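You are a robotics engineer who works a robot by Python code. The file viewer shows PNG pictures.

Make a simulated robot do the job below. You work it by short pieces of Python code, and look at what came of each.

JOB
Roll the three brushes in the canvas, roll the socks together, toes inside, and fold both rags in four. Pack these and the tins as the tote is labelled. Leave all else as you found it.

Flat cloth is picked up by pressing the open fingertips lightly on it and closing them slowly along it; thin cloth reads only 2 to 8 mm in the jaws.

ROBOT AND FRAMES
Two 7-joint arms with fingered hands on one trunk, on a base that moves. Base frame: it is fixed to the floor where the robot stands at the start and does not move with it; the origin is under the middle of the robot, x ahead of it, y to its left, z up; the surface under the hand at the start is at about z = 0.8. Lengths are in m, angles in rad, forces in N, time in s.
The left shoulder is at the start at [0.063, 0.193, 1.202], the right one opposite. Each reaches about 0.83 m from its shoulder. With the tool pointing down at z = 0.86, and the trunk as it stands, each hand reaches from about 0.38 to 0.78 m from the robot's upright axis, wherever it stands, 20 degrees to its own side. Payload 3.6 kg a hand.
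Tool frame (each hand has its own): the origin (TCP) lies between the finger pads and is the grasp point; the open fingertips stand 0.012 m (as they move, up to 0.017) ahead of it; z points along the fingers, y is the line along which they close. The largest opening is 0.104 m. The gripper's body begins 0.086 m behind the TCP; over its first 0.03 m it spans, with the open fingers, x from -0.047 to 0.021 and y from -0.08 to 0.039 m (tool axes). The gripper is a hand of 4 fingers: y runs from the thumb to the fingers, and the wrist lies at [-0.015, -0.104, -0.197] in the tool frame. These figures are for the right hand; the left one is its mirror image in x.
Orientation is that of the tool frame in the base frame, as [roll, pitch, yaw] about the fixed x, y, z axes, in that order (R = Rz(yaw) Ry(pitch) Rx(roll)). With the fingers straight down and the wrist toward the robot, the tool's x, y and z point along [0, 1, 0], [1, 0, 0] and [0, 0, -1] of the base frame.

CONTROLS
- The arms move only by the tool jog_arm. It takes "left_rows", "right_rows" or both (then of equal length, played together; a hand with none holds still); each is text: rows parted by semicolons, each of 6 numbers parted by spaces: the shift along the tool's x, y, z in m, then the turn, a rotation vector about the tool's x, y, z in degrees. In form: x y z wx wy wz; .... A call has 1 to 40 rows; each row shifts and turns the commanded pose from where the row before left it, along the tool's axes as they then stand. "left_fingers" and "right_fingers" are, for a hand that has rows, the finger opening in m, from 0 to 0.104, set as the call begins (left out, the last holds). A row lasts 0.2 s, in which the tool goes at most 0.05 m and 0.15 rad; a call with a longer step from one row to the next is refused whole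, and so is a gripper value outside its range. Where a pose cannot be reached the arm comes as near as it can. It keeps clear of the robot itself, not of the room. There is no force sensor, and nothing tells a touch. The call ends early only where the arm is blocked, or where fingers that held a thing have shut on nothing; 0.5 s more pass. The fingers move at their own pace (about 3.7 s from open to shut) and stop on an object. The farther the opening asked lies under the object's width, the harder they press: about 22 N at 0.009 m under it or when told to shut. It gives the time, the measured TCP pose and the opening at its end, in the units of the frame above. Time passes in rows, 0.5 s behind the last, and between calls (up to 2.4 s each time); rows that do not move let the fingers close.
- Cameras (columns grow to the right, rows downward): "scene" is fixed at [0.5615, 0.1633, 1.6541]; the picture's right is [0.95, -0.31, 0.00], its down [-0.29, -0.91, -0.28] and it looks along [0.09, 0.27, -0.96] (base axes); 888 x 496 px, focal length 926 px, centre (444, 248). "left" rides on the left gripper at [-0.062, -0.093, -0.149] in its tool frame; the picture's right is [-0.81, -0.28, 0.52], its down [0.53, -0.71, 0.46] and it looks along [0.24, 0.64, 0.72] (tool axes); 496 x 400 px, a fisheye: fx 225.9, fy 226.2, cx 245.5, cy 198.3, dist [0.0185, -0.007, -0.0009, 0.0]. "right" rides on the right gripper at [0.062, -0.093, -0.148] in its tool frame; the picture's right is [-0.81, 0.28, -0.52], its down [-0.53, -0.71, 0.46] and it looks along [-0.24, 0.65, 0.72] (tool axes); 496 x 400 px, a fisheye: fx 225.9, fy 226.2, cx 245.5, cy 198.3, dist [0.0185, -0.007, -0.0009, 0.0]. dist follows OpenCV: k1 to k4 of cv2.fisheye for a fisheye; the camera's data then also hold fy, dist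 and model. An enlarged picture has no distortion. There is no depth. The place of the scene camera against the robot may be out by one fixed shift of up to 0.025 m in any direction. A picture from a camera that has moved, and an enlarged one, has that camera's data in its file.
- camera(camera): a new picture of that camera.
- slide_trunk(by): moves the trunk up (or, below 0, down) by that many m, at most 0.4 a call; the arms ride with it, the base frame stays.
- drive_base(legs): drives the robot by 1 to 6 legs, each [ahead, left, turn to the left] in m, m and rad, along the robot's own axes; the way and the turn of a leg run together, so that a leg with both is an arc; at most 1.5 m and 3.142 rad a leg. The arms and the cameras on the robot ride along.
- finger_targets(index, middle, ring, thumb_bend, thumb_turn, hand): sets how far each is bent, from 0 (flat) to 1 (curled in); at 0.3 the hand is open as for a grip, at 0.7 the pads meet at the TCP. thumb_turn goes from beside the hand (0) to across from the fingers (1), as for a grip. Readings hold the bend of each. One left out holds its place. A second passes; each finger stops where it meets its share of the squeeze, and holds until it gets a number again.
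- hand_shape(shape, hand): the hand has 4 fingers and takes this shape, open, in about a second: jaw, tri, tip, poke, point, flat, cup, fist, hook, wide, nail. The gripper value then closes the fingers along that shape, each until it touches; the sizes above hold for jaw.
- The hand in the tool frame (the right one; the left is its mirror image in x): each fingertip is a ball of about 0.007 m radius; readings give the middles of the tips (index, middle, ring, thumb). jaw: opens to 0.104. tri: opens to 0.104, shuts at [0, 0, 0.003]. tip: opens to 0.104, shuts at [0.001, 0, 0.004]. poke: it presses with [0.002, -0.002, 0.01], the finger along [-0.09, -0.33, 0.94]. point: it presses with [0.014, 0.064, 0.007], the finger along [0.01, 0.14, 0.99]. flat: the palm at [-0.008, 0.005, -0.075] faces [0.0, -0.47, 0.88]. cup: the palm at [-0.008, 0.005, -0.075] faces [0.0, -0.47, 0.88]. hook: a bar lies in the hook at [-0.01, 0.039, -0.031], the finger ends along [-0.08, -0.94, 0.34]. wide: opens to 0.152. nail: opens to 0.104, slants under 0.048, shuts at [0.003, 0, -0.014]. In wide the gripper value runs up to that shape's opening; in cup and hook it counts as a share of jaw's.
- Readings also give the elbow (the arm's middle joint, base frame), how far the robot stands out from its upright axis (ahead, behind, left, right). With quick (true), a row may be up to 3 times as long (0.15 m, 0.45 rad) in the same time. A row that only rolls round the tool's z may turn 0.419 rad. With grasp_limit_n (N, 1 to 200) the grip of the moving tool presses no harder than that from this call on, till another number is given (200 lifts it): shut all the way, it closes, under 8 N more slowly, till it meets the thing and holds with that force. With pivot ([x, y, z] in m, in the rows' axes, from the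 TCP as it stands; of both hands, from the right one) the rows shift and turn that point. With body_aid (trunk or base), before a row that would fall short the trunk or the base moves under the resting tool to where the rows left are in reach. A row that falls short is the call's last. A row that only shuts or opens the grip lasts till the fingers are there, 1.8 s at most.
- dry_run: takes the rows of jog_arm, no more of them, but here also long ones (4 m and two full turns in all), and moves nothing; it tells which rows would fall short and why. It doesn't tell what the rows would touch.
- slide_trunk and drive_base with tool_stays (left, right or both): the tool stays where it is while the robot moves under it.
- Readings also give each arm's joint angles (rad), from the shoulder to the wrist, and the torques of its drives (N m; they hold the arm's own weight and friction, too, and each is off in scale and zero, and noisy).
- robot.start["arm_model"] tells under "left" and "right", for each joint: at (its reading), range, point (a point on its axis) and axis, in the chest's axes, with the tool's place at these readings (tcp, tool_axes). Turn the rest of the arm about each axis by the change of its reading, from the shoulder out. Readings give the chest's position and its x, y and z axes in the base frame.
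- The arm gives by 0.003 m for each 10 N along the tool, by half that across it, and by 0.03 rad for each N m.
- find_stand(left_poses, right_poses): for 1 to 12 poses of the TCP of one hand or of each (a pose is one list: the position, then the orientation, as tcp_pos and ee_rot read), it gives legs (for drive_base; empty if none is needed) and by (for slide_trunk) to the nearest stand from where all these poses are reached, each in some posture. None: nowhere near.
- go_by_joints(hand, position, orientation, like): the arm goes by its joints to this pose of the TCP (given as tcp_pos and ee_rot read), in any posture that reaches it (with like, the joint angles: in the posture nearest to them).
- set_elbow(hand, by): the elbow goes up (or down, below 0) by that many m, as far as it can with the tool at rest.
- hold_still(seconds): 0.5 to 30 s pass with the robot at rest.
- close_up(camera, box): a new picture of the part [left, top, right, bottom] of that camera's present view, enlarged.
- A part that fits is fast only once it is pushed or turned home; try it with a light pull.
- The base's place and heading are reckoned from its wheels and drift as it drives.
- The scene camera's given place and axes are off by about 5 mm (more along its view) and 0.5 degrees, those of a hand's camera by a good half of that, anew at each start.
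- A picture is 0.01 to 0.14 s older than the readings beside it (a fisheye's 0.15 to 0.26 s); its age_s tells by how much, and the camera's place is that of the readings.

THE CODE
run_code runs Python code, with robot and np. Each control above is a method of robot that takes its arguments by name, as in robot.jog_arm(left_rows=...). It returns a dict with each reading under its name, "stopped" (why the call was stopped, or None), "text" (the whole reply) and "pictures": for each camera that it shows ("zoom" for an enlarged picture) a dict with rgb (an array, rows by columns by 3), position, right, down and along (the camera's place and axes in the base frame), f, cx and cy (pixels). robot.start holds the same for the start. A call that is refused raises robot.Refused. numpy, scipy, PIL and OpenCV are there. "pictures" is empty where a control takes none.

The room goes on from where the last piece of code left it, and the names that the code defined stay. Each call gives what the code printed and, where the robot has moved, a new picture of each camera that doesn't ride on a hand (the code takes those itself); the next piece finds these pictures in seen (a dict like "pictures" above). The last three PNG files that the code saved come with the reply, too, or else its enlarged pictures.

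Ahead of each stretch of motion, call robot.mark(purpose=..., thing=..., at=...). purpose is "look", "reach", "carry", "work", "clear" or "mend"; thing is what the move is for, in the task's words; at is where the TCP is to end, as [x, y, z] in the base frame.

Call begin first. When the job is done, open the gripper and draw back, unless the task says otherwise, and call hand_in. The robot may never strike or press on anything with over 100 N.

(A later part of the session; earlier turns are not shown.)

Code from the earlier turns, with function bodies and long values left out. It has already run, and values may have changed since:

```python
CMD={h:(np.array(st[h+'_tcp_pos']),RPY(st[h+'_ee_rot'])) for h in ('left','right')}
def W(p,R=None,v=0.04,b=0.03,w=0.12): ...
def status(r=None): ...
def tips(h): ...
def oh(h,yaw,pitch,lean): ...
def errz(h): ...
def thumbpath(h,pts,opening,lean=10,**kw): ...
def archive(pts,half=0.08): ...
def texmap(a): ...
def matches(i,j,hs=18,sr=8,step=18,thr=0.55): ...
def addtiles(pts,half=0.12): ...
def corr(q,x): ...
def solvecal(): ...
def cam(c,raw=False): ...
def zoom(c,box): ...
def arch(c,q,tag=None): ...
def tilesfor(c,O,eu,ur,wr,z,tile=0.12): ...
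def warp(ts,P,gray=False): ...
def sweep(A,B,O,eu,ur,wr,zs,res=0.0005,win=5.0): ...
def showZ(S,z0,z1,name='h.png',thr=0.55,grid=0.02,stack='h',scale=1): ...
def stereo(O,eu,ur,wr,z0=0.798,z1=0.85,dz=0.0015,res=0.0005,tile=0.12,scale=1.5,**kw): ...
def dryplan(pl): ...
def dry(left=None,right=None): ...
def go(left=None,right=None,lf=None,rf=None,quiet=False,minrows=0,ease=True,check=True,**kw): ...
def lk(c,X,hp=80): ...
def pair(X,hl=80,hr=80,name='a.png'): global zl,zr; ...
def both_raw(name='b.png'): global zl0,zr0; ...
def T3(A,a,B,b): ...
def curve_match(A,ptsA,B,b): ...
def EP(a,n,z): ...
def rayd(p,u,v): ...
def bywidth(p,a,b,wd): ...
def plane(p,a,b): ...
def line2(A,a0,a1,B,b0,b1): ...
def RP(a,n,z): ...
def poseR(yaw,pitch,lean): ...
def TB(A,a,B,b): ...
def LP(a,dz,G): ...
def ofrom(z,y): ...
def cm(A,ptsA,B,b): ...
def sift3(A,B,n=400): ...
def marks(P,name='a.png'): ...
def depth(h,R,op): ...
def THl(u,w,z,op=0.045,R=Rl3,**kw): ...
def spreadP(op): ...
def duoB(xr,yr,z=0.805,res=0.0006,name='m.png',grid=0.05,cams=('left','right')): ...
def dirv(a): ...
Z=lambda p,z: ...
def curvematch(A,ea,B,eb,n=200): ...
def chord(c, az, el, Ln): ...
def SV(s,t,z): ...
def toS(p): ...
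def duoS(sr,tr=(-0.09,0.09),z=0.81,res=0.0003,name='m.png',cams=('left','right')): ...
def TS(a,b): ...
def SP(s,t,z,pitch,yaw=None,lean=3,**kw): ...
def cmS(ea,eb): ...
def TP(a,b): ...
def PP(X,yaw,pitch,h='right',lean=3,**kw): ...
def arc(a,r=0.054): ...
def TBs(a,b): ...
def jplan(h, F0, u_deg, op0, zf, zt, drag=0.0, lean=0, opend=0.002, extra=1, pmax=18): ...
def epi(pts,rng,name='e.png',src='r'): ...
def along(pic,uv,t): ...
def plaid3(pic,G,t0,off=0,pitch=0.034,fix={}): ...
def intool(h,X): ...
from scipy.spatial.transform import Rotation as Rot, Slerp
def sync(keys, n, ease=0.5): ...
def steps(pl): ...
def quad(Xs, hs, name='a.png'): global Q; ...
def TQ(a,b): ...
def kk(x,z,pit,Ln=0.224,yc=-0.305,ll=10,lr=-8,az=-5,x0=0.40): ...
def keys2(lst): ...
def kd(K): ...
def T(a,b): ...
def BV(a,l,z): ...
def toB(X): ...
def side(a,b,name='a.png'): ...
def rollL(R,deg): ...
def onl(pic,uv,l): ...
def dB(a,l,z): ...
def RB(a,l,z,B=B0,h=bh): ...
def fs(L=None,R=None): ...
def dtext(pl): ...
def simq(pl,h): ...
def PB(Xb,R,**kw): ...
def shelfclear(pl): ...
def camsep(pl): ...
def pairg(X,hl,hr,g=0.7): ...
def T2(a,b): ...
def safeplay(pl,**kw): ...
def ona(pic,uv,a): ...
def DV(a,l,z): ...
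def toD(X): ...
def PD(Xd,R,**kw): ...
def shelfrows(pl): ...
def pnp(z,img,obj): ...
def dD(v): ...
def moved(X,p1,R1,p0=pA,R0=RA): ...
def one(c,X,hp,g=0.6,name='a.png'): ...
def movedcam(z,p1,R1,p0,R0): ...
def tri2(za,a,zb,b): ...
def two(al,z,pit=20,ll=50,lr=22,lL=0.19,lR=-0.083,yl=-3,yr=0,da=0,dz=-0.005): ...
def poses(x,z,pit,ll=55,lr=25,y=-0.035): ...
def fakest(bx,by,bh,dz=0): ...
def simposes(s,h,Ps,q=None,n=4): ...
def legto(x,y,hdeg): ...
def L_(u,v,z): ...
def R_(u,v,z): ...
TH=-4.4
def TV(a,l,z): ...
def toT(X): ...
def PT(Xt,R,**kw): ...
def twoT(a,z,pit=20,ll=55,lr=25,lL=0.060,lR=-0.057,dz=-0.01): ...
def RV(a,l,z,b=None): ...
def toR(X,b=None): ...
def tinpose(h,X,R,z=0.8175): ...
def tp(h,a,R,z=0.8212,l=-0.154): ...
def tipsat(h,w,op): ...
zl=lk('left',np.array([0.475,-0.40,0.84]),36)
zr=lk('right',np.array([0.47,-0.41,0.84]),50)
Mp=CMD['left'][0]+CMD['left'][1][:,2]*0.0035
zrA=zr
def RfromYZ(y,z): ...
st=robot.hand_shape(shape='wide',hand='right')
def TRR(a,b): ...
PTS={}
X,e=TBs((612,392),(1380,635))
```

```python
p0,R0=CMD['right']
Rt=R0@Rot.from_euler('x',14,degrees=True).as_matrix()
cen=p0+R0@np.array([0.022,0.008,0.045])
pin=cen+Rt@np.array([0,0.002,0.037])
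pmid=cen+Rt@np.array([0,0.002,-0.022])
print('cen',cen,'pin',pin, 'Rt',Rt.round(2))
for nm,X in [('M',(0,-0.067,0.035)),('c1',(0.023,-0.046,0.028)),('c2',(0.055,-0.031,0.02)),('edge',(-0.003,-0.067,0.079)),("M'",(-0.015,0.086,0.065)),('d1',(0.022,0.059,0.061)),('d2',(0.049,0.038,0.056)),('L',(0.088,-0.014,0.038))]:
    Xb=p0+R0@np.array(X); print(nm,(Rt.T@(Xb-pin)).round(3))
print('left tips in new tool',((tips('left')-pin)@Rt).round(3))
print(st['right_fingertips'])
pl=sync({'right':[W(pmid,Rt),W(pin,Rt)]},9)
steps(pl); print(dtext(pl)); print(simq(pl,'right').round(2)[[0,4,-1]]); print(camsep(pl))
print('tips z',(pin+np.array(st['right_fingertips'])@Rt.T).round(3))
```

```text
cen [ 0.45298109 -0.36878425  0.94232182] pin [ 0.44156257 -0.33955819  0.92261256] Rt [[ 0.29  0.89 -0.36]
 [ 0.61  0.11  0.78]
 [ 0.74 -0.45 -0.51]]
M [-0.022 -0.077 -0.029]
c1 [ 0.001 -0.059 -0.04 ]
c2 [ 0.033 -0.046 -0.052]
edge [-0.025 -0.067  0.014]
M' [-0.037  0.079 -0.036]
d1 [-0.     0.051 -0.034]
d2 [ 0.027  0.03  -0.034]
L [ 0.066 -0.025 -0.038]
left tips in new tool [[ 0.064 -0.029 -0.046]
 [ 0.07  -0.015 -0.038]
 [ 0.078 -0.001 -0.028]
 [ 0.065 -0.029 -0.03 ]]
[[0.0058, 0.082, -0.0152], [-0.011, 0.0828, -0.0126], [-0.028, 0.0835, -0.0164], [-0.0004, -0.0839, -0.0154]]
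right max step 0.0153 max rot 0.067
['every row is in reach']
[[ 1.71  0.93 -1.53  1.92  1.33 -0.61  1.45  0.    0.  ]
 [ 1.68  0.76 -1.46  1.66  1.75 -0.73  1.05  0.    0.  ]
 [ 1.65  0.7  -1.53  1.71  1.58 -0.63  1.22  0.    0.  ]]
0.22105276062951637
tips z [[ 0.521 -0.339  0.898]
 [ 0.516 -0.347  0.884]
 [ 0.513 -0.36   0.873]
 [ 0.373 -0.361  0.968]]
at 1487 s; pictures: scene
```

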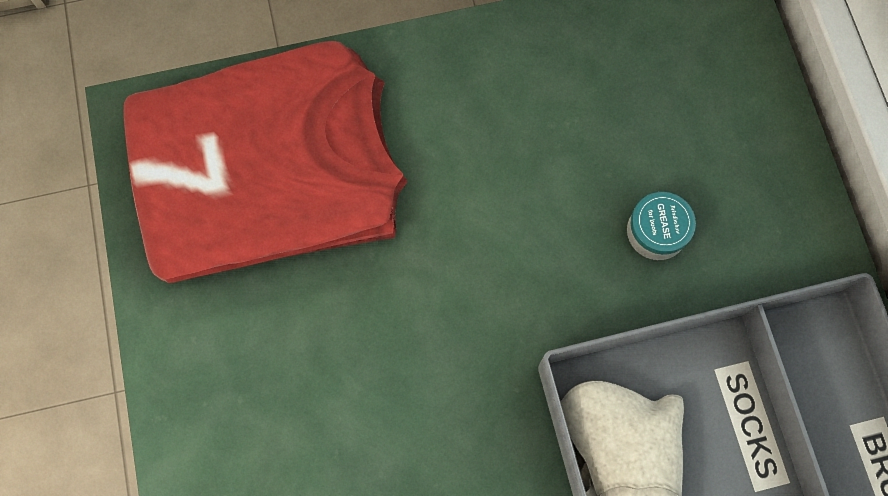

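```python
pin=cen+Rt@np.array([0,0.008,0.040]); pmid=cen+Rt@np.array([0,0.008,-0.018])
robot.mark(purpose='reach',thing='red rag',at=pin.tolist())
pl=sync({'right':[W(pmid,Rt),W(pin,Rt)]},9)
safeplay(pl)
both_raw()
pairg(cen,130,130,0.7)
```

```text
left: p=[ 0.4527 -0.3303  1.0049] err=[ 0.7 -0.3 -0.1]mm 0.2deg open=0.0 q=[ 0.92  0.55 -0.35  2.    1.2  -1.1   0.03]
right: p=[ 0.4449 -0.3374  0.9176] err=[-0.9 -0.9 -0.8]mm 0.1deg open=0.1518 q=[ 1.66  0.68 -1.56  1.68  1.6  -0.61  1.2 ]
t 1489.6 stopped None chest [-0.0073, -0.3508, 1.2099] base [-0.0537, -0.3484, -0.05]
right pic starts at col 992 (992, 992, 3) (992, 992, 3)
at 1490 s; pictures: scene, b.png, a.png
```

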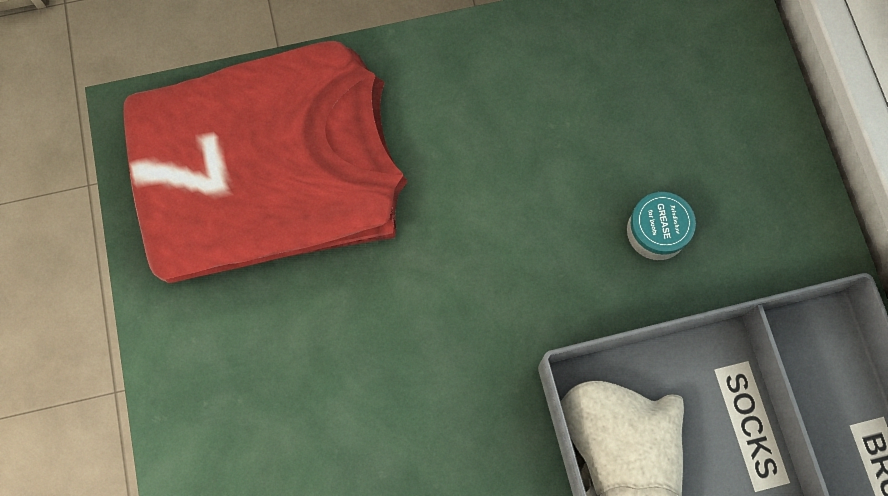

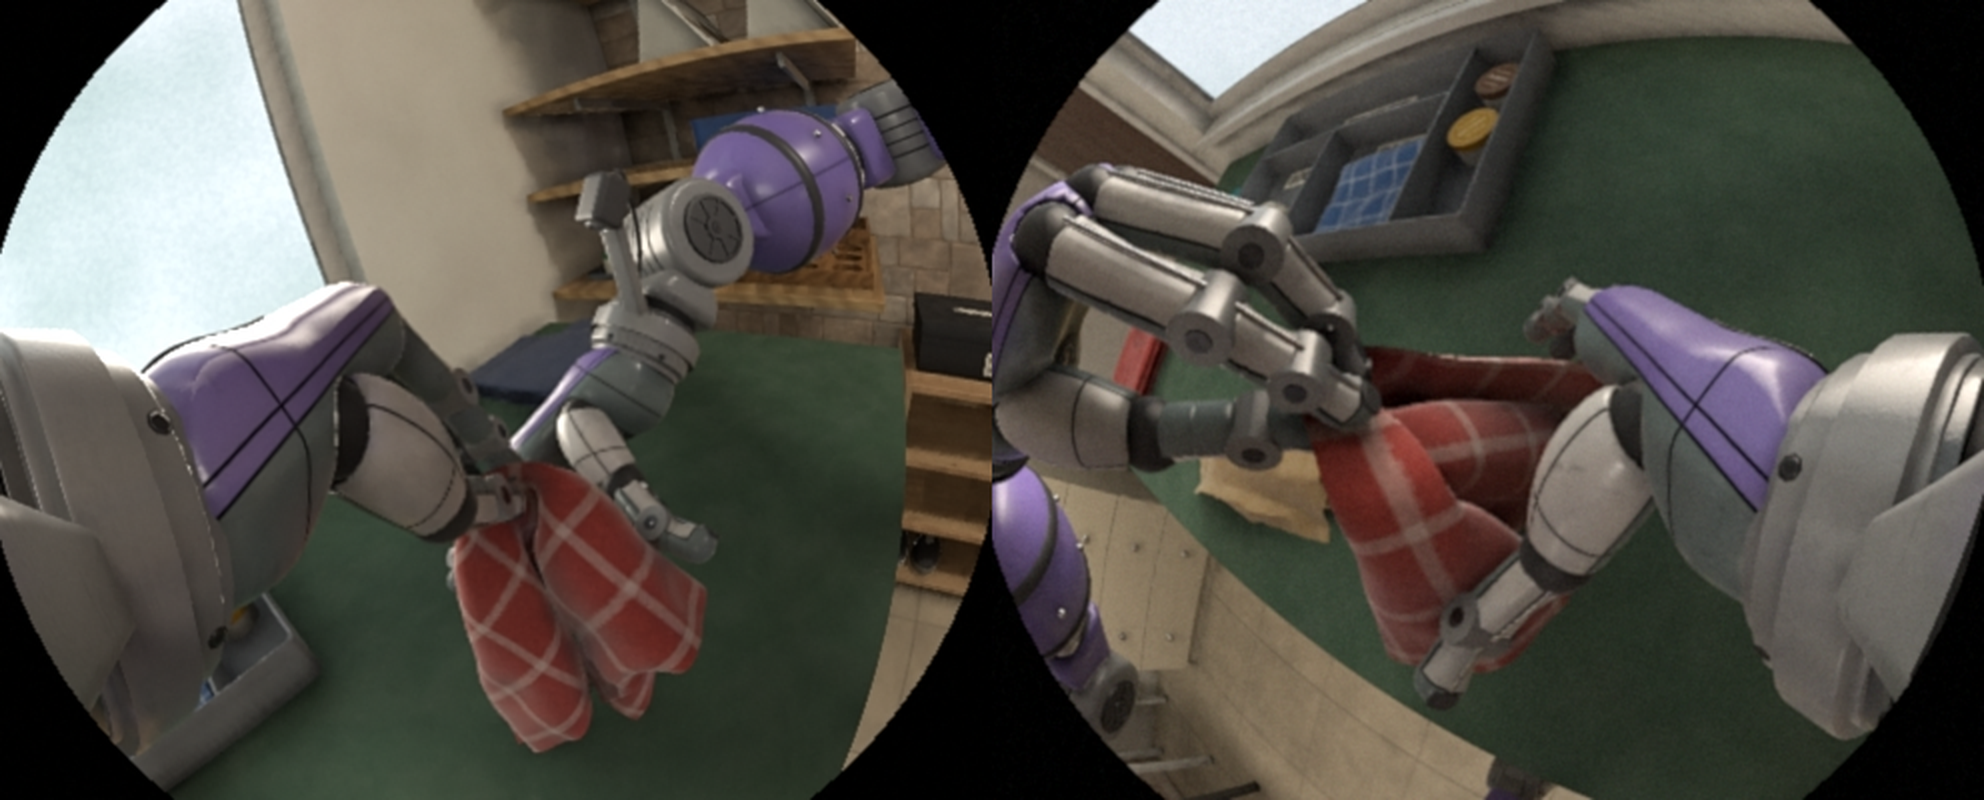

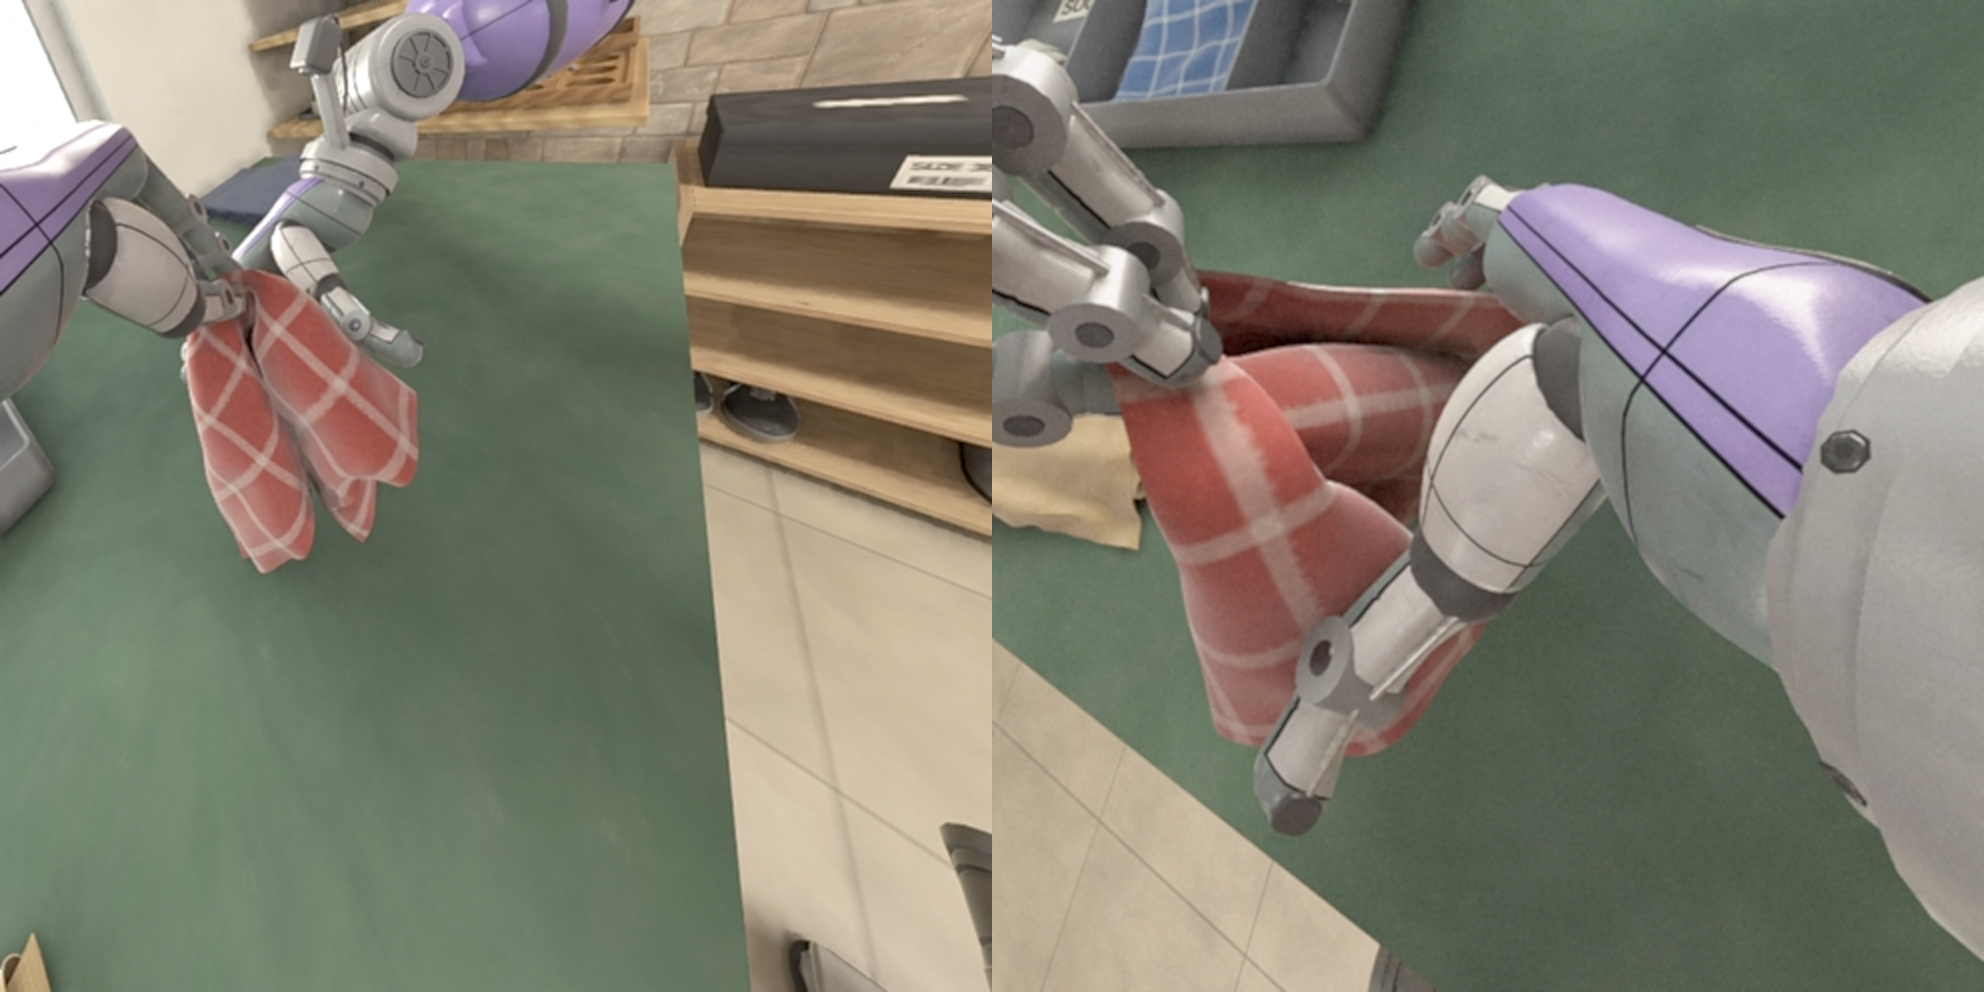

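```python
for nm,a,b in [('x1',(283,335),(1255,527)),('x2',(340,385),(1318,622)),('crest1',(303,298),(1330,485)),('edge1',(268,362),(1180,555)),('edge2',(312,420),(1205,665)),('M',(416,395),(1480,630)),('b',(412,480),(1370,752)),('b2',(345,475),(1220,735))]:
    X,e=TBs(a,b); print(nm,X,e,intool('right',X))
print(intool('right',zl['position']))
print(st['right_fingertips'])
```

```text
x1 [ 0.4244 -0.3414  0.971 ] [0.0037 0.0037] [ 0.0294 -0.0431 -0.0229]
x2 [ 0.4017 -0.346   0.9403] [0.0023 0.0023] [-0.0027 -0.05   -0.0028]
crest1 [ 0.4308 -0.3646  0.9756] [0.0029 0.0029] [ 0.0205 -0.0421 -0.0457]
edge1 [ 0.4174 -0.3225  0.9744] [0.0072 0.0072] [ 0.0414 -0.0487 -0.0073]
edge2 [ 0.3937 -0.3194  0.9536] [0.0106 0.0106] [ 0.021  -0.0601  0.0141]
M [ 0.39   -0.3806  0.8976] [0.0125 0.0125] [-0.0586 -0.0451 -0.0041]
b [ 0.3649 -0.344   0.8926] [0.007 0.007] [-0.0473 -0.061   0.0361]
b2 [ 0.3761 -0.3149  0.9364] [0.0138 0.0138] [ 0.0059 -0.0675  0.0327]
[ 0.1756 -0.1711  0.022 ]
[[0.0058, 0.082, -0.0152], [-0.011, 0.0828, -0.0126], [-0.028, 0.0835, -0.0164], [-0.0004, -0.0839, -0.0154]]
at 1490 s; pictures: none, as the robot has not moved
```

```python
robot.mark(purpose='work',thing='red rag',at=(pin+Rt@np.array([0,-0.006,-0.014])).tolist())
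pl=sync({'right':[W(pin+Rt@np.array([0,-0.006,-0.012]),Rt)]},13,ease=0.2)
safeplay(pl,rf=0.05,grasp_limit_n=15)
print(st['right_fingertips'])
pairg(CMD['right'][0]+Rt@np.array([0.01,0,-0.01]),120,120,0.7)
```

```text
left: p=[ 0.4526 -0.3304  1.005 ] err=[ 0.6 -0.4  0. ]mm 0.2deg open=0.0 q=[ 0.92  0.55 -0.35  2.    1.2  -1.1   0.03]
right: p=[ 0.4439 -0.3473  0.9267] err=[-0.9 -0.7 -0.5]mm 0.1deg open=0.0053 q=[ 1.67  0.72 -1.55  1.71  1.62 -0.62  1.18]
t 1494.7 stopped None chest [-0.0074, -0.3509, 1.2099] base [-0.0537, -0.3484, -0.05]
[[0.0061, 0.0052, 0.0054], [-0.0111, 0.0076, 0.0037], [-0.0274, 0.0011, 0.0002], [0.0001, -0.0172, 0.0032]]
right pic starts at col 992 (992, 992, 3) (992, 992, 3)
at 1496 s; pictures: scene, a.png
```

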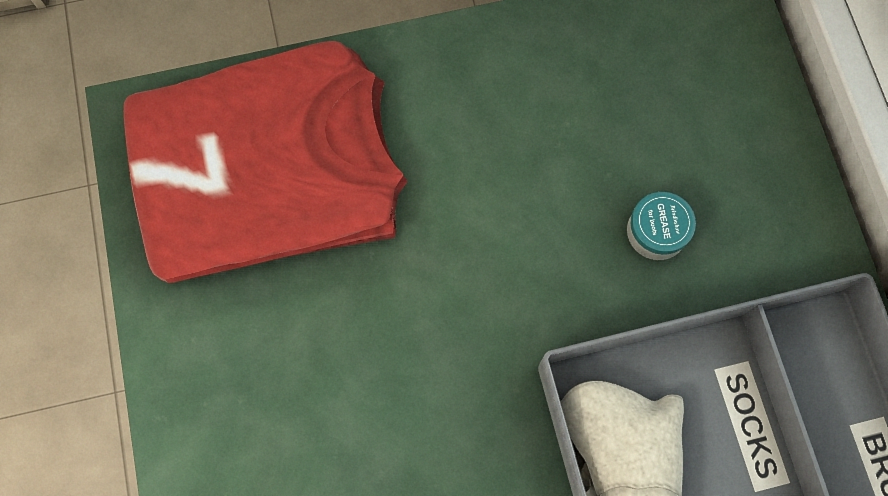

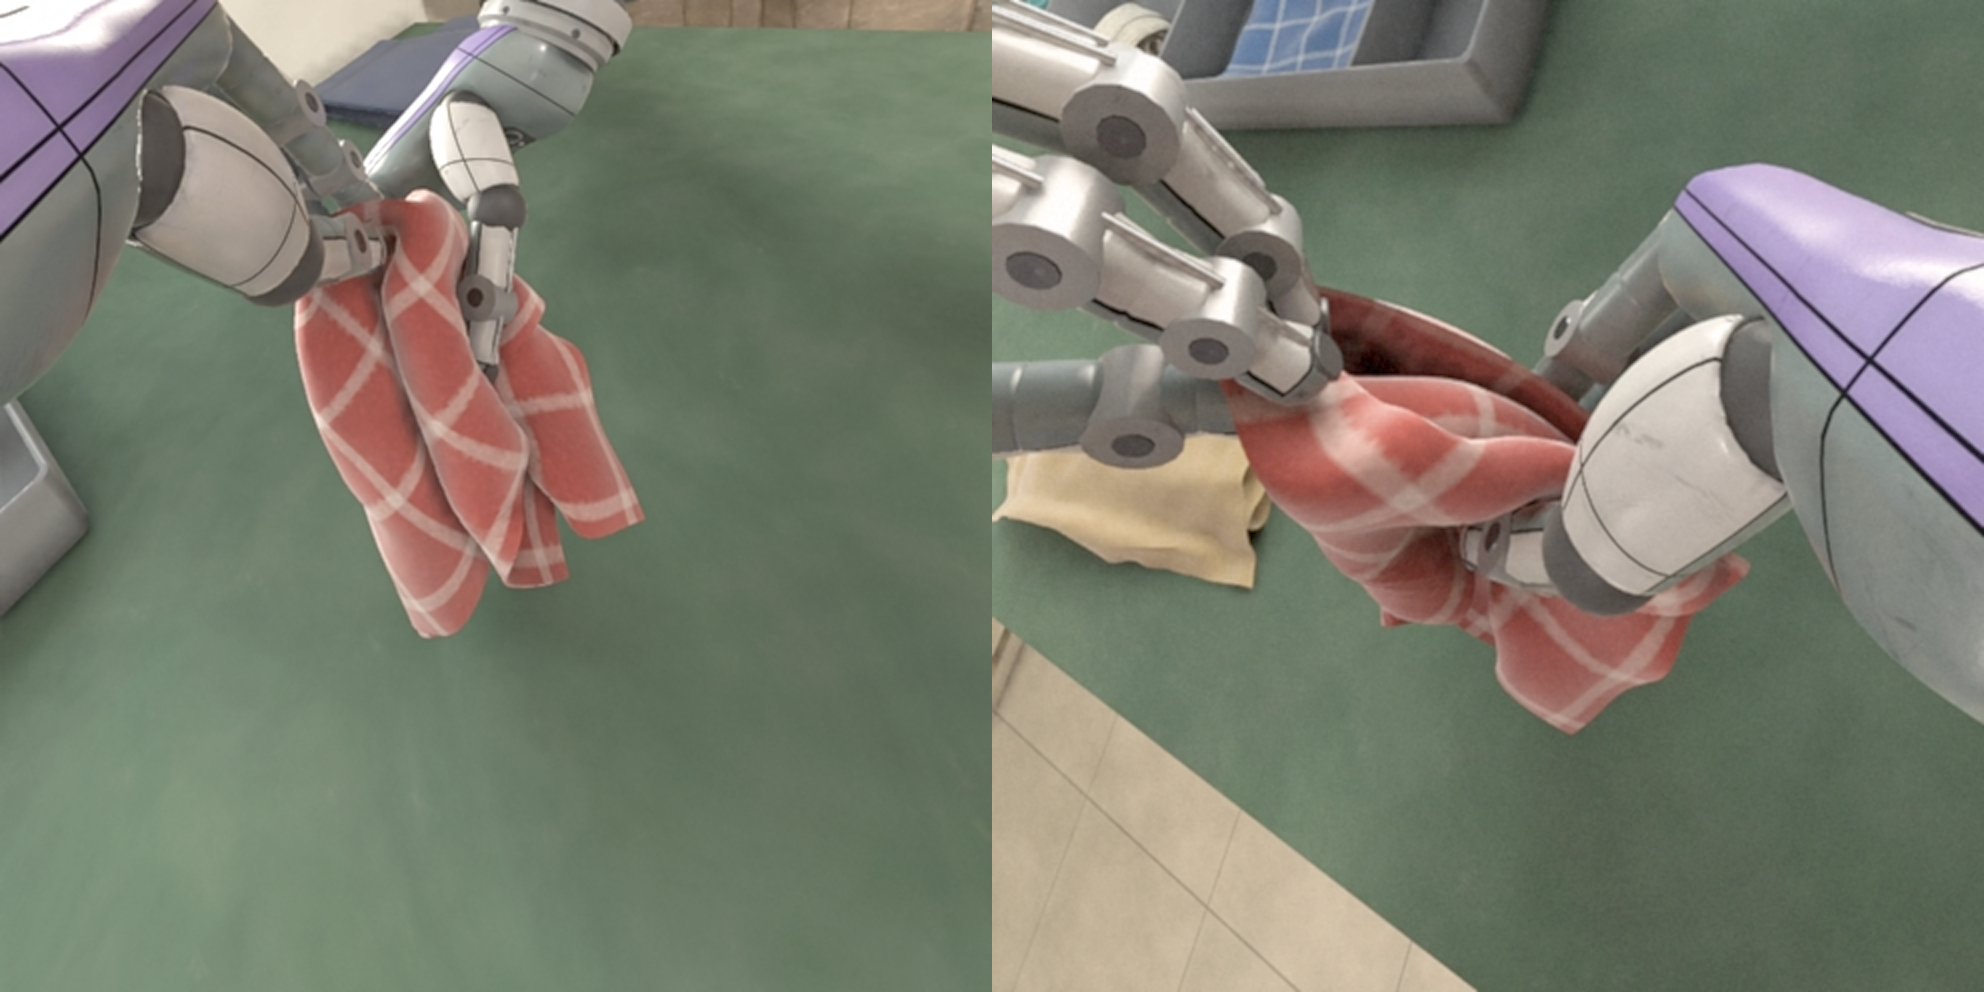

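```python
pL,RL=CMD['left']; pR,RR=CMD['right']
d0=pR-pL; print(d0,np.linalg.norm(d0))
d1=Rot.from_euler('z',-3,degrees=True).apply([0,-0.088,-0.002])
RL1=oh('left',-3,28,22); RR1=oh('right',-3,28,24)
def dirint(d0,d1,t):
    n0,n1=np.linalg.norm(d0),np.linalg.norm(d1); u,v=d0/n0,d1/n1; om=np.arccos(u@v)
    return (np.sin((1-t)*om)*u+np.sin(t*om)*v)/np.sin(om)*(n0+(n1-n0)*t)
sL=Slerp([0,1],Rot.from_matrix([RL,RL1])); sR=Slerp([0,1],Rot.from_matrix([RR,RR1]))
pL1=pL+np.array([0.0,0.0,0.005])
n=16; ts=np.arange(1,n+1)/n; ts=0.5*ts+0.5*(0.5-0.5*np.cos(np.pi*ts))
pl={'left':[(pL+(pL1-pL)*t,sL(t).as_matrix()) for t in ts],'right':[(pL+(pL1-pL)*t+dirint(d0,d1,t),sR(t).as_matrix()) for t in ts]}
steps(pl); print(dtext(pl)); print('camsep',camsep(pl))
print(simq(pl,'left').round(2)[[0,5,10,-1]]); print(simq(pl,'right').round(2)[[0,5,10,-1]])
qL=simq(pl,'left')[-1,:7]; qR=simq(pl,'right')[-1,:7]
for B in [(0.115,0.008,-4.4),(0.10,0.01,-4.4)]:
    s=fakest(*B)
    for h,q,l,ln in (('left',qL,0.044,22),('right',qR,-0.044,24)):
        Ps=[(TV(a,l,z),oh(h,TH,p_,ln)) for a,z,p_ in [(0.0,1.0,30),(0.125,0.98,40),(0.125,0.935,40),(0.05,0.9,35),(-0.04,0.85,22)]]
        print(B,h); print(simposes(s,h,Ps,q).round(2))
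```

```text
[-0.00722859 -0.01661256 -0.07781149] 0.07989278525640302
left max step 0.0004 max rot 0.055
right max step 0.0093 max rot 0.088
dist [0.08  0.081 0.081 0.082 0.082 0.083 0.083 0.084 0.085 0.085 0.086 0.086 0.087 0.087 0.088 0.088]
['every row is in reach']
camsep 0.0899342185821026
[[ 0.91  0.55 -0.35  2.02  1.17 -1.09  0.05  0.    0.  ]
 [ 0.83  0.51 -0.33  2.17  0.86 -1.1   0.31  0.    0.  ]
 [ 0.74  0.38 -0.35  2.3   0.42 -1.21  0.55  0.    0.  ]
 [ 0.71  0.27 -0.4   2.36  0.13 -1.3   0.66  0.    0.  ]]
[[ 1.69  0.73 -1.56  1.73  1.56 -0.61  1.23  0.    0.  ]
 [ 1.69  0.85 -1.55  1.98  0.95 -0.66  1.59  0.    0.  ]
 [ 1.63  0.92 -1.47  2.24  0.39 -0.92  1.77  0.    0.  ]
 [ 1.61  0.9  -1.48  2.35  0.08 -1.12  1.76  0.    0.  ]]
(0.115, 0.008, -4.4) left
[[ 0.99  0.21 -0.39  1.79  0.24 -0.99  0.55  0.    0.  ]
 [ 1.25  0.13 -0.46  1.11  0.32 -0.43  0.4   0.01  0.  ]
 [ 1.23  0.12 -0.49  0.99  0.33 -0.29  0.38  0.    0.  ]
 [ 0.96  0.15 -0.41  1.38  0.21 -0.5   0.44  0.    0.  ]
 [ 0.75  0.19 -0.4   1.67  0.2  -0.79  0.51  0.    0.  ]]
(0.115, 0.008, -4.4) right
[[ 1.69  0.71 -1.48  1.78  0.17 -0.75  1.67  0.    0.  ]
 [ 1.6   0.41 -1.33  1.09 -0.16 -0.33  1.73  0.01  0.  ]
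 [ 1.47  0.34 -1.19  0.97 -0.35 -0.24  1.76  0.    0.  ]
 [ 1.38  0.52 -1.27  1.37 -0.25 -0.46  1.74  0.    0.  ]
 [ 1.35  0.66 -1.4   1.66 -0.02 -0.66  1.7   0.    0.  ]]
(0.1, 0.01, -4.4) left
[[ 1.03  0.2  -0.39  1.72  0.25 -0.96  0.54  0.01  0.  ]
 [ 1.31  0.12 -0.48  0.99  0.37 -0.37  0.37  0.01  0.  ]
 [ 1.3   0.1  -0.53  0.86  0.41 -0.23  0.35  0.    0.  ]
 [ 1.01  0.14 -0.41  1.3   0.24 -0.47  0.42  0.    0.  ]
 [ 0.79  0.18 -0.39  1.6   0.22 -0.77  0.49  0.    0.  ]]
(0.1, 0.01, -4.4) right
[[ 1.71  0.69 -1.48  1.71  0.19 -0.71  1.65  0.01  0.  ]
 [ 1.61  0.36 -1.31  0.98 -0.14 -0.26  1.7   0.01  0.  ]
 [ 1.48  0.27 -1.13  0.84 -0.35 -0.16  1.7   0.01  0.  ]
 [ 1.38  0.48 -1.24  1.28 -0.22 -0.41  1.69  0.    0.  ]
 [ 1.35  0.63 -1.37  1.59  0.02 -0.62  1.65  0.    0.  ]]
at 1496 s; pictures: scene
```

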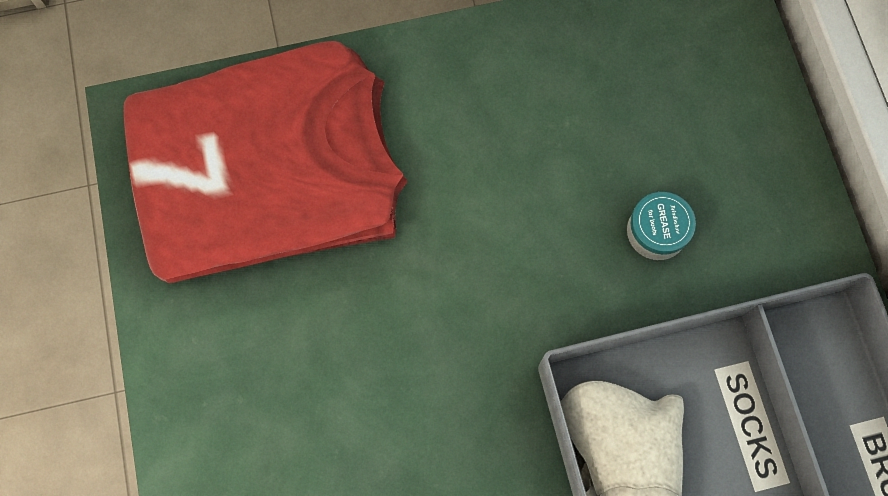

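```python
RL1=oh('left',-3,26,24); RR1=oh('right',-3,26,25)
d1=Rot.from_euler('z',-3,degrees=True).apply([0,-0.086,-0.003])
sL=Slerp([0,1],Rot.from_matrix([RL,RL1])); sR=Slerp([0,1],Rot.from_matrix([RR,RR1]))
pL1=pL+np.array([0.05,-0.003,0.008])
pl={'left':[(pL+(pL1-pL)*t,sL(t).as_matrix()) for t in ts],'right':[(pL+(pL1-pL)*t+dirint(d0,d1,t),sR(t).as_matrix()) for t in ts]}
print('camsep',camsep(pl))
robot.mark(purpose='carry',thing='red rag',at=pl['right'][-1][0].tolist())
safeplay(pl,rf=0.0,grasp_limit_n=15)
print(st['right_fingertips'])
both_raw()
pairg((CMD['left'][0]+CMD['right'][0])/2-np.array([0,0,0.04]),110,110,0.7)
```

```text
camsep 0.09640023458440031
left: p=[ 0.5016 -0.3363  1.0145] err=[-0.4 -3.3  1.5]mm 0.3deg open=0.0 q=[ 0.85  0.27 -0.39  2.17  0.24 -1.25  0.67]
right: p=[ 0.4962 -0.4178  1.0088] err=[-1.3  1.1 -1.2]mm 0.2deg open=0.0 q=[ 1.69  0.85 -1.49  2.16  0.21 -0.98  1.74]
t 1499.2 stopped None chest [-0.0073, -0.3509, 1.2097] base [-0.0537, -0.3484, -0.05]
[[0.0021, 0.0029, 0.0039], [-0.0102, 0.0013, 0.0046], [-0.0268, 0.0007, -0.0001], [0.0015, -0.0145, 0.0042]]
right pic starts at col 992 (992, 992, 3) (992, 992, 3)
at 1500 s; pictures: scene, b.png, a.png
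```

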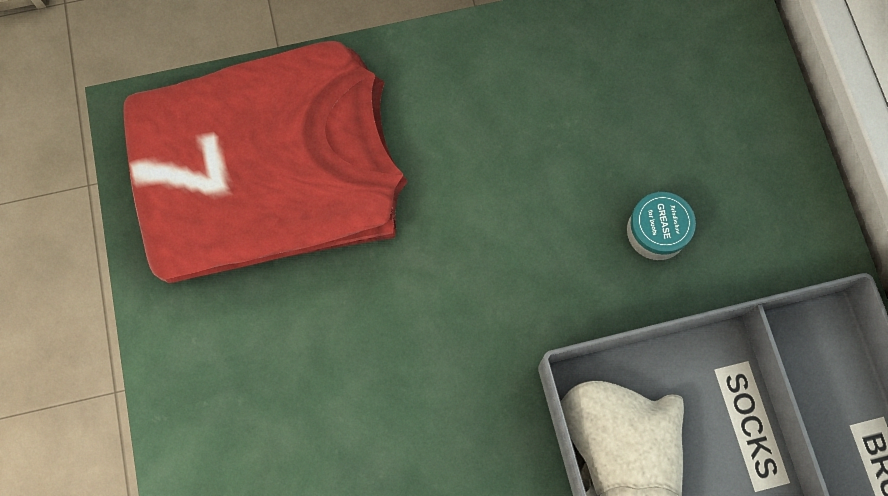

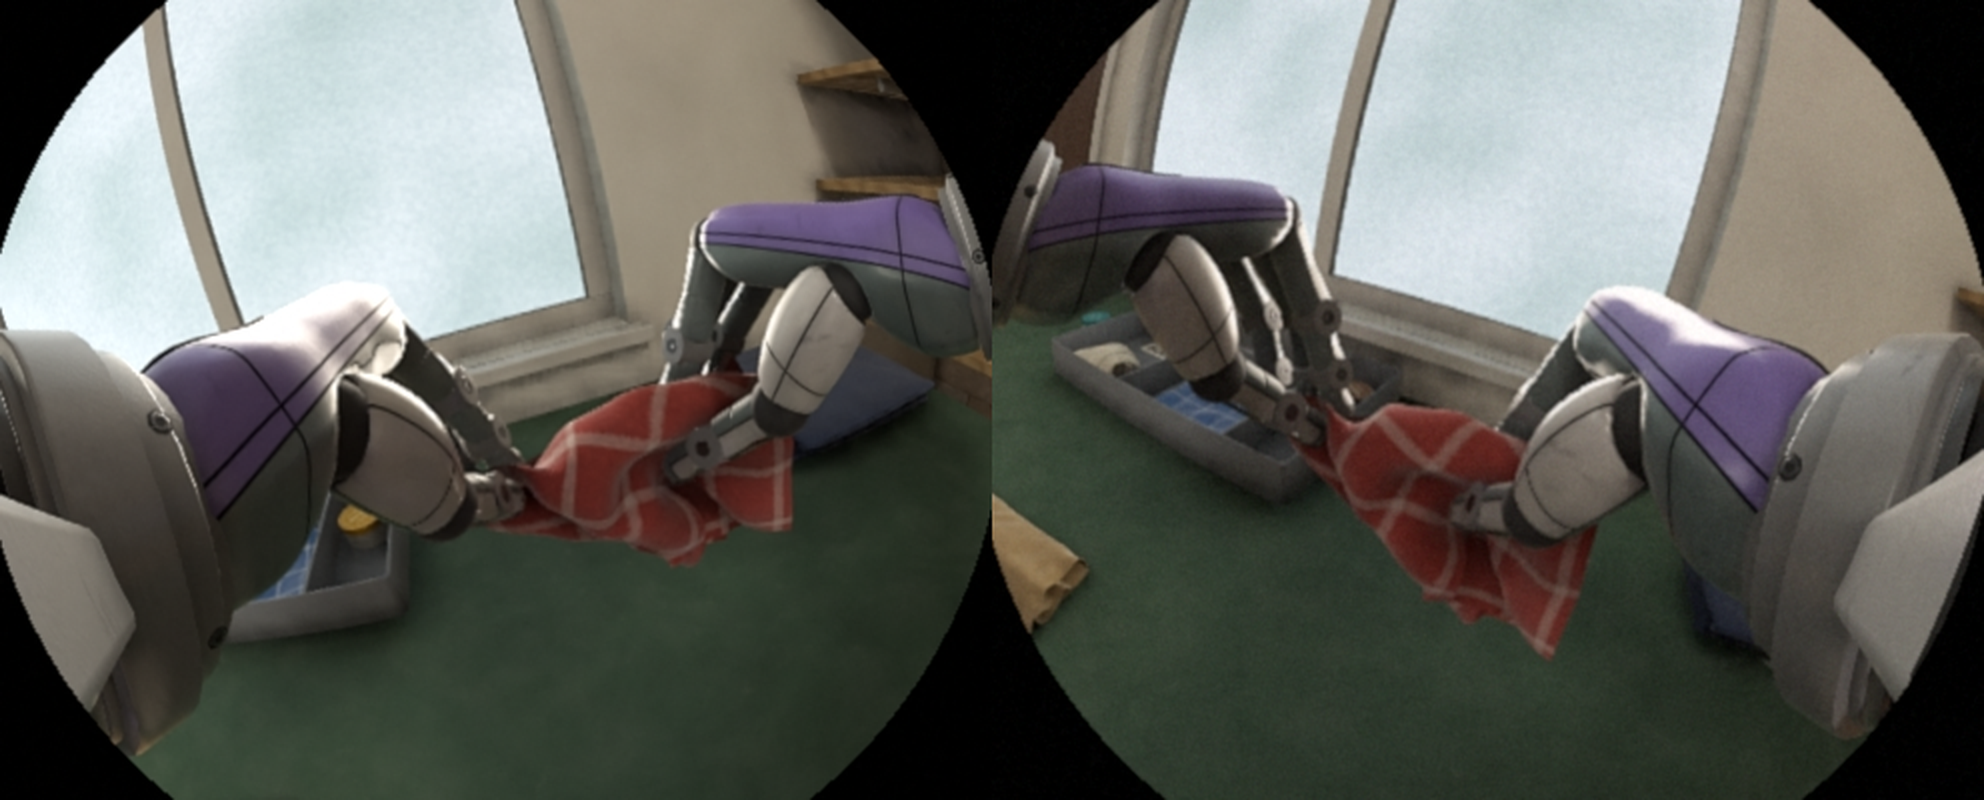

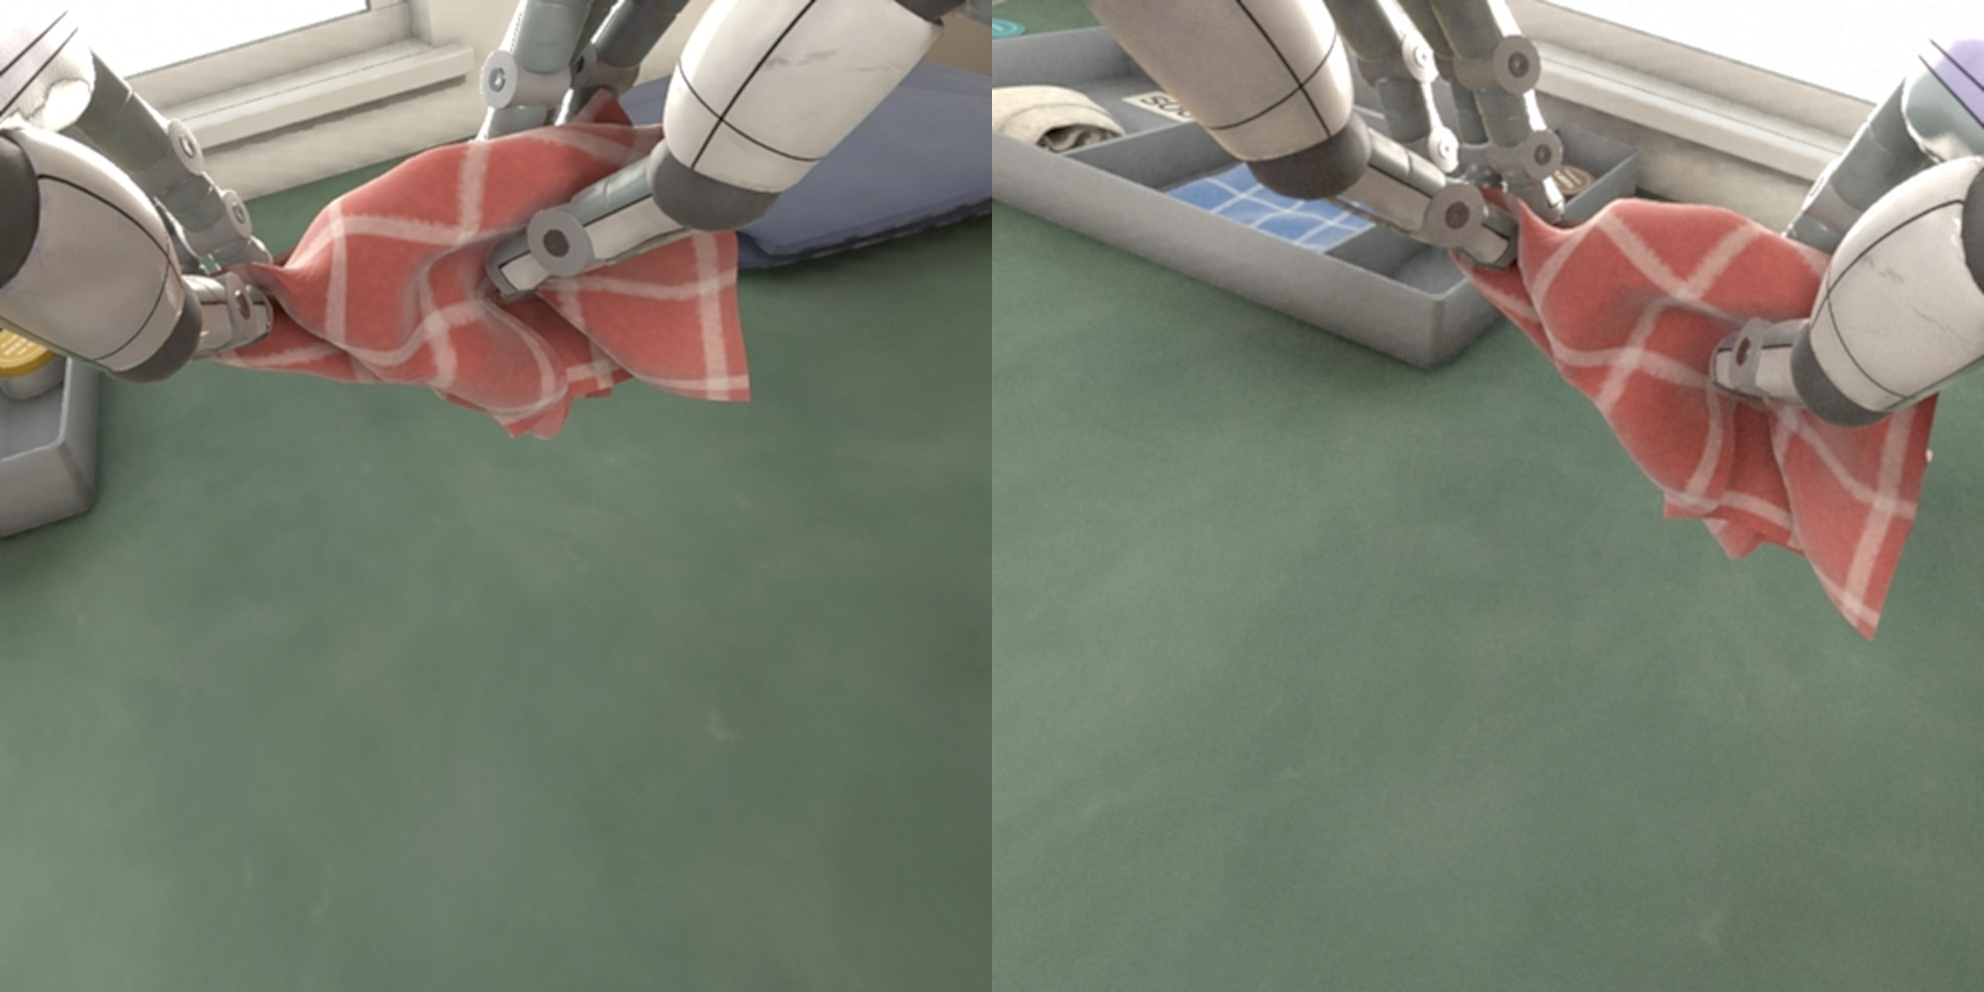

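```python
mid=(CMD['left'][0]+CMD['right'][0])/2
pts=[('x(2,1)',(468,237),(1688,292)),('crest2',(480,145),(1750,225)),('crest1',(333,207),(1605,210)),('x(2,2)',(437,322),(1630,362)),('corner near',(749,401),(1874,640)),('x c',(712,383),(1858,612)),('x c2',(710,292),(1893,510)),('x3',(570,293),(1785,422)),('tip2',(512,436),(1665,518)),('tip3',(611,393),(1797,550)),('low',(545,438),(1735,558)),('lowbend',(545,400),(1710,497))]
for nm,a,b in pts:
    X,e=TBs(a,b); print(nm,(X-mid).round(3),e)
print((tips('left')-mid).round(3)); print((tips('right')-mid).round(3))
print(st['left_fingertips'])
print({k:st[k] for k in st if 'torque' in k})
```

```text
x(2,1) [-0.02  -0.022  0.009] [0.001 0.001]
crest2 [-0.013 -0.032  0.028] [0.0005 0.0005]
crest1 [-0.004  0.006  0.018] [0.0013 0.0013]
x(2,2) [-0.019 -0.011 -0.016] [0.0004 0.0004]
corner near [-0.037 -0.094 -0.067] [0.0005 0.0005]
x c [-0.031 -0.089 -0.065] [0.0007 0.0007]
x c2 [-0.029 -0.087 -0.03 ] [0.0007 0.0007]
x3 [-0.013 -0.056 -0.027] [0.001 0.001]
tip2 [-0.018 -0.031 -0.07 ] [0.0001 0.0001]
tip3 [-0.009 -0.073 -0.078] [0.0011 0.0011]
low [ 0.003 -0.056 -0.105] [0.0004 0.0004]
lowbend [-0.019 -0.042 -0.057] [0.0013 0.0013]
[[ 0.006  0.031  0.004]
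 [ 0.009  0.047 -0.003]
 [ 0.007  0.065 -0.008]
 [-0.005  0.038 -0.003]]
[[ 0.    -0.039 -0.004]
 [ 0.001 -0.049 -0.01 ]
 [ 0.001 -0.066 -0.013]
 [-0.015 -0.038 -0.012]]
[[-0.0069, 0.0049, 0.004], [0.0104, 0.0033, 0.0047], [0.0279, -0.0015, -0.0001], [-0.0011, -0.0085, 0.0032]]
{'left_joint torques': [10.51, 2.51, 4.62, 4.18, -1.56, -0.05, -0.11], 'right_joint torques': [14.77, 5.28, 7.95, -0.33, -1.02, -0.31, 0.08]}
at 1500 s; pictures: none, as the robot has not moved
```

```python
pL,RL=CMD['left']; pR,RR=CMD['right']
d0=pR-pL
Rz3=Rot.from_euler('z',-3,degrees=True)
def droop(ang,dist,dx=0.0): return Rz3.apply([dx,-dist*np.cos(np.radians(ang)),-dist*np.sin(np.radians(ang))])
for pit,ln in ((12,62),(12,72),(5,75),(20,70)):
    d1=droop(68,0.078,-0.003); RR1=oh('right',-3,pit,ln)
    sR=Slerp([0,1],Rot.from_matrix([RR,RR1]))
    n=12; ts=np.arange(1,n+1)/n; ts=0.5*ts+0.5*(0.5-0.5*np.cos(np.pi*ts))
    pl={'right':[(pL+dirint(d0*0.95,d1,t),sR(t).as_matrix()) for t in ts]}
    print(pit,ln,dtext(pl),camsep(pl)); print(simq(pl,'right').round(2)[[5,-1]])
    p_,R_=pl['right'][-1]
    print(' left tips in tool',((tips('left')-p_)@R_).round(3).tolist(),' wrist',(p_+R_@np.array([-0.015,-0.104,-0.197])).round(3))
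```

```text
12 62 ['every row is in reach'] 0.09661315211637173
[[ 1.49  0.87 -1.42  2.01  0.13 -0.57  1.93  0.    0.  ]
 [ 1.3   0.77 -1.29  1.79  0.09 -0.21  2.07  0.    0.  ]]
 left tips in tool [[0.072, 0.023, -0.018], [0.072, 0.023, -0.001], [0.077, 0.019, 0.017], [0.07, 0.01, -0.011]]  wrist [ 0.37  -0.537  0.997]
12 72 ['every row is in reach'] 0.09791941014485428
[[ 1.43  0.88 -1.37  1.97  0.07 -0.46  1.99  0.    0.  ]
 [ 1.14  0.72 -1.14  1.69  0.02  0.01  2.13  0.    0.  ]]
 left tips in tool [[0.074, 0.023, -0.005], [0.071, 0.023, 0.012], [0.073, 0.019, 0.03], [0.071, 0.01, 0.002]]  wrist [ 0.376 -0.548  0.965]
5 75 ['every row is in reach'] 0.09798775794553173
[[ 1.45  0.88 -1.38  1.97  0.16 -0.46  1.99  0.    0.  ]
 [ 1.22  0.74 -1.23  1.68  0.19  0.01  2.14  0.    0.  ]]
 left tips in tool [[0.076, 0.014, -0.002], [0.073, 0.015, 0.015], [0.073, 0.012, 0.034], [0.072, 0.002, 0.005]]  wrist [ 0.381 -0.55   0.968]
20 70 ['every row is in reach'] 0.09799302065986291
[[ 1.39  0.88 -1.35  1.98 -0.04 -0.45  2.01  0.    0.  ]
 [ 1.03  0.68 -1.01  1.68 -0.19  0.04  2.12  0.    0.  ]]
 left tips in tool [[0.07, 0.033, -0.006], [0.068, 0.032, 0.011], [0.071, 0.028, 0.029], [0.069, 0.02, -0.0]]  wrist [ 0.372 -0.546  0.955]
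at 1500 s; pictures: scene
```

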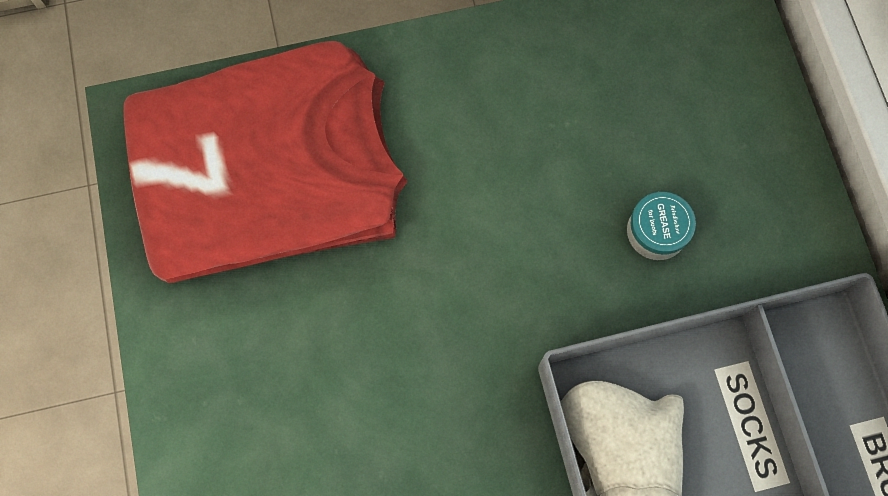

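```python
d1=droop(77,0.077,-0.001); RR1=oh('right',-3,8,68)
sR=Slerp([0,1],Rot.from_matrix([RR,RR1]))
n=12; ts=np.arange(1,n+1)/n; ts=0.5*ts+0.5*(0.5-0.5*np.cos(np.pi*ts))
pl={'right':[(pL+dirint(d0*0.93,d1,t),sR(t).as_matrix()) for t in ts]}
print(shelfrows(pl).min())
robot.mark(purpose='mend',thing='red rag',at=pl['right'][-1][0].tolist())
if safeplay(pl):
    both_raw()
    pairg(CMD['right'][0],120,120,0.7)
```

```text
0.184
left: p=[ 0.5026 -0.3334  1.0129] err=[ 0.6 -0.4 -0.1]mm 0.2deg open=0.0 q=[ 0.85  0.28 -0.39  2.16  0.24 -1.25  0.66]
right: p=[ 0.4988 -0.3511  0.9377] err=[-1.3 -0.9 -0.3]mm 0.2deg open=0.0 q=[ 1.28  0.73 -1.28  1.72  0.14 -0.12  2.1 ]
t 1502.7 stopped None chest [-0.0071, -0.3509, 1.2094] base [-0.0537, -0.3484, -0.05]
right pic starts at col 992 (992, 992, 3) (992, 992, 3)
at 1503 s; pictures: scene, b.png, a.png
```

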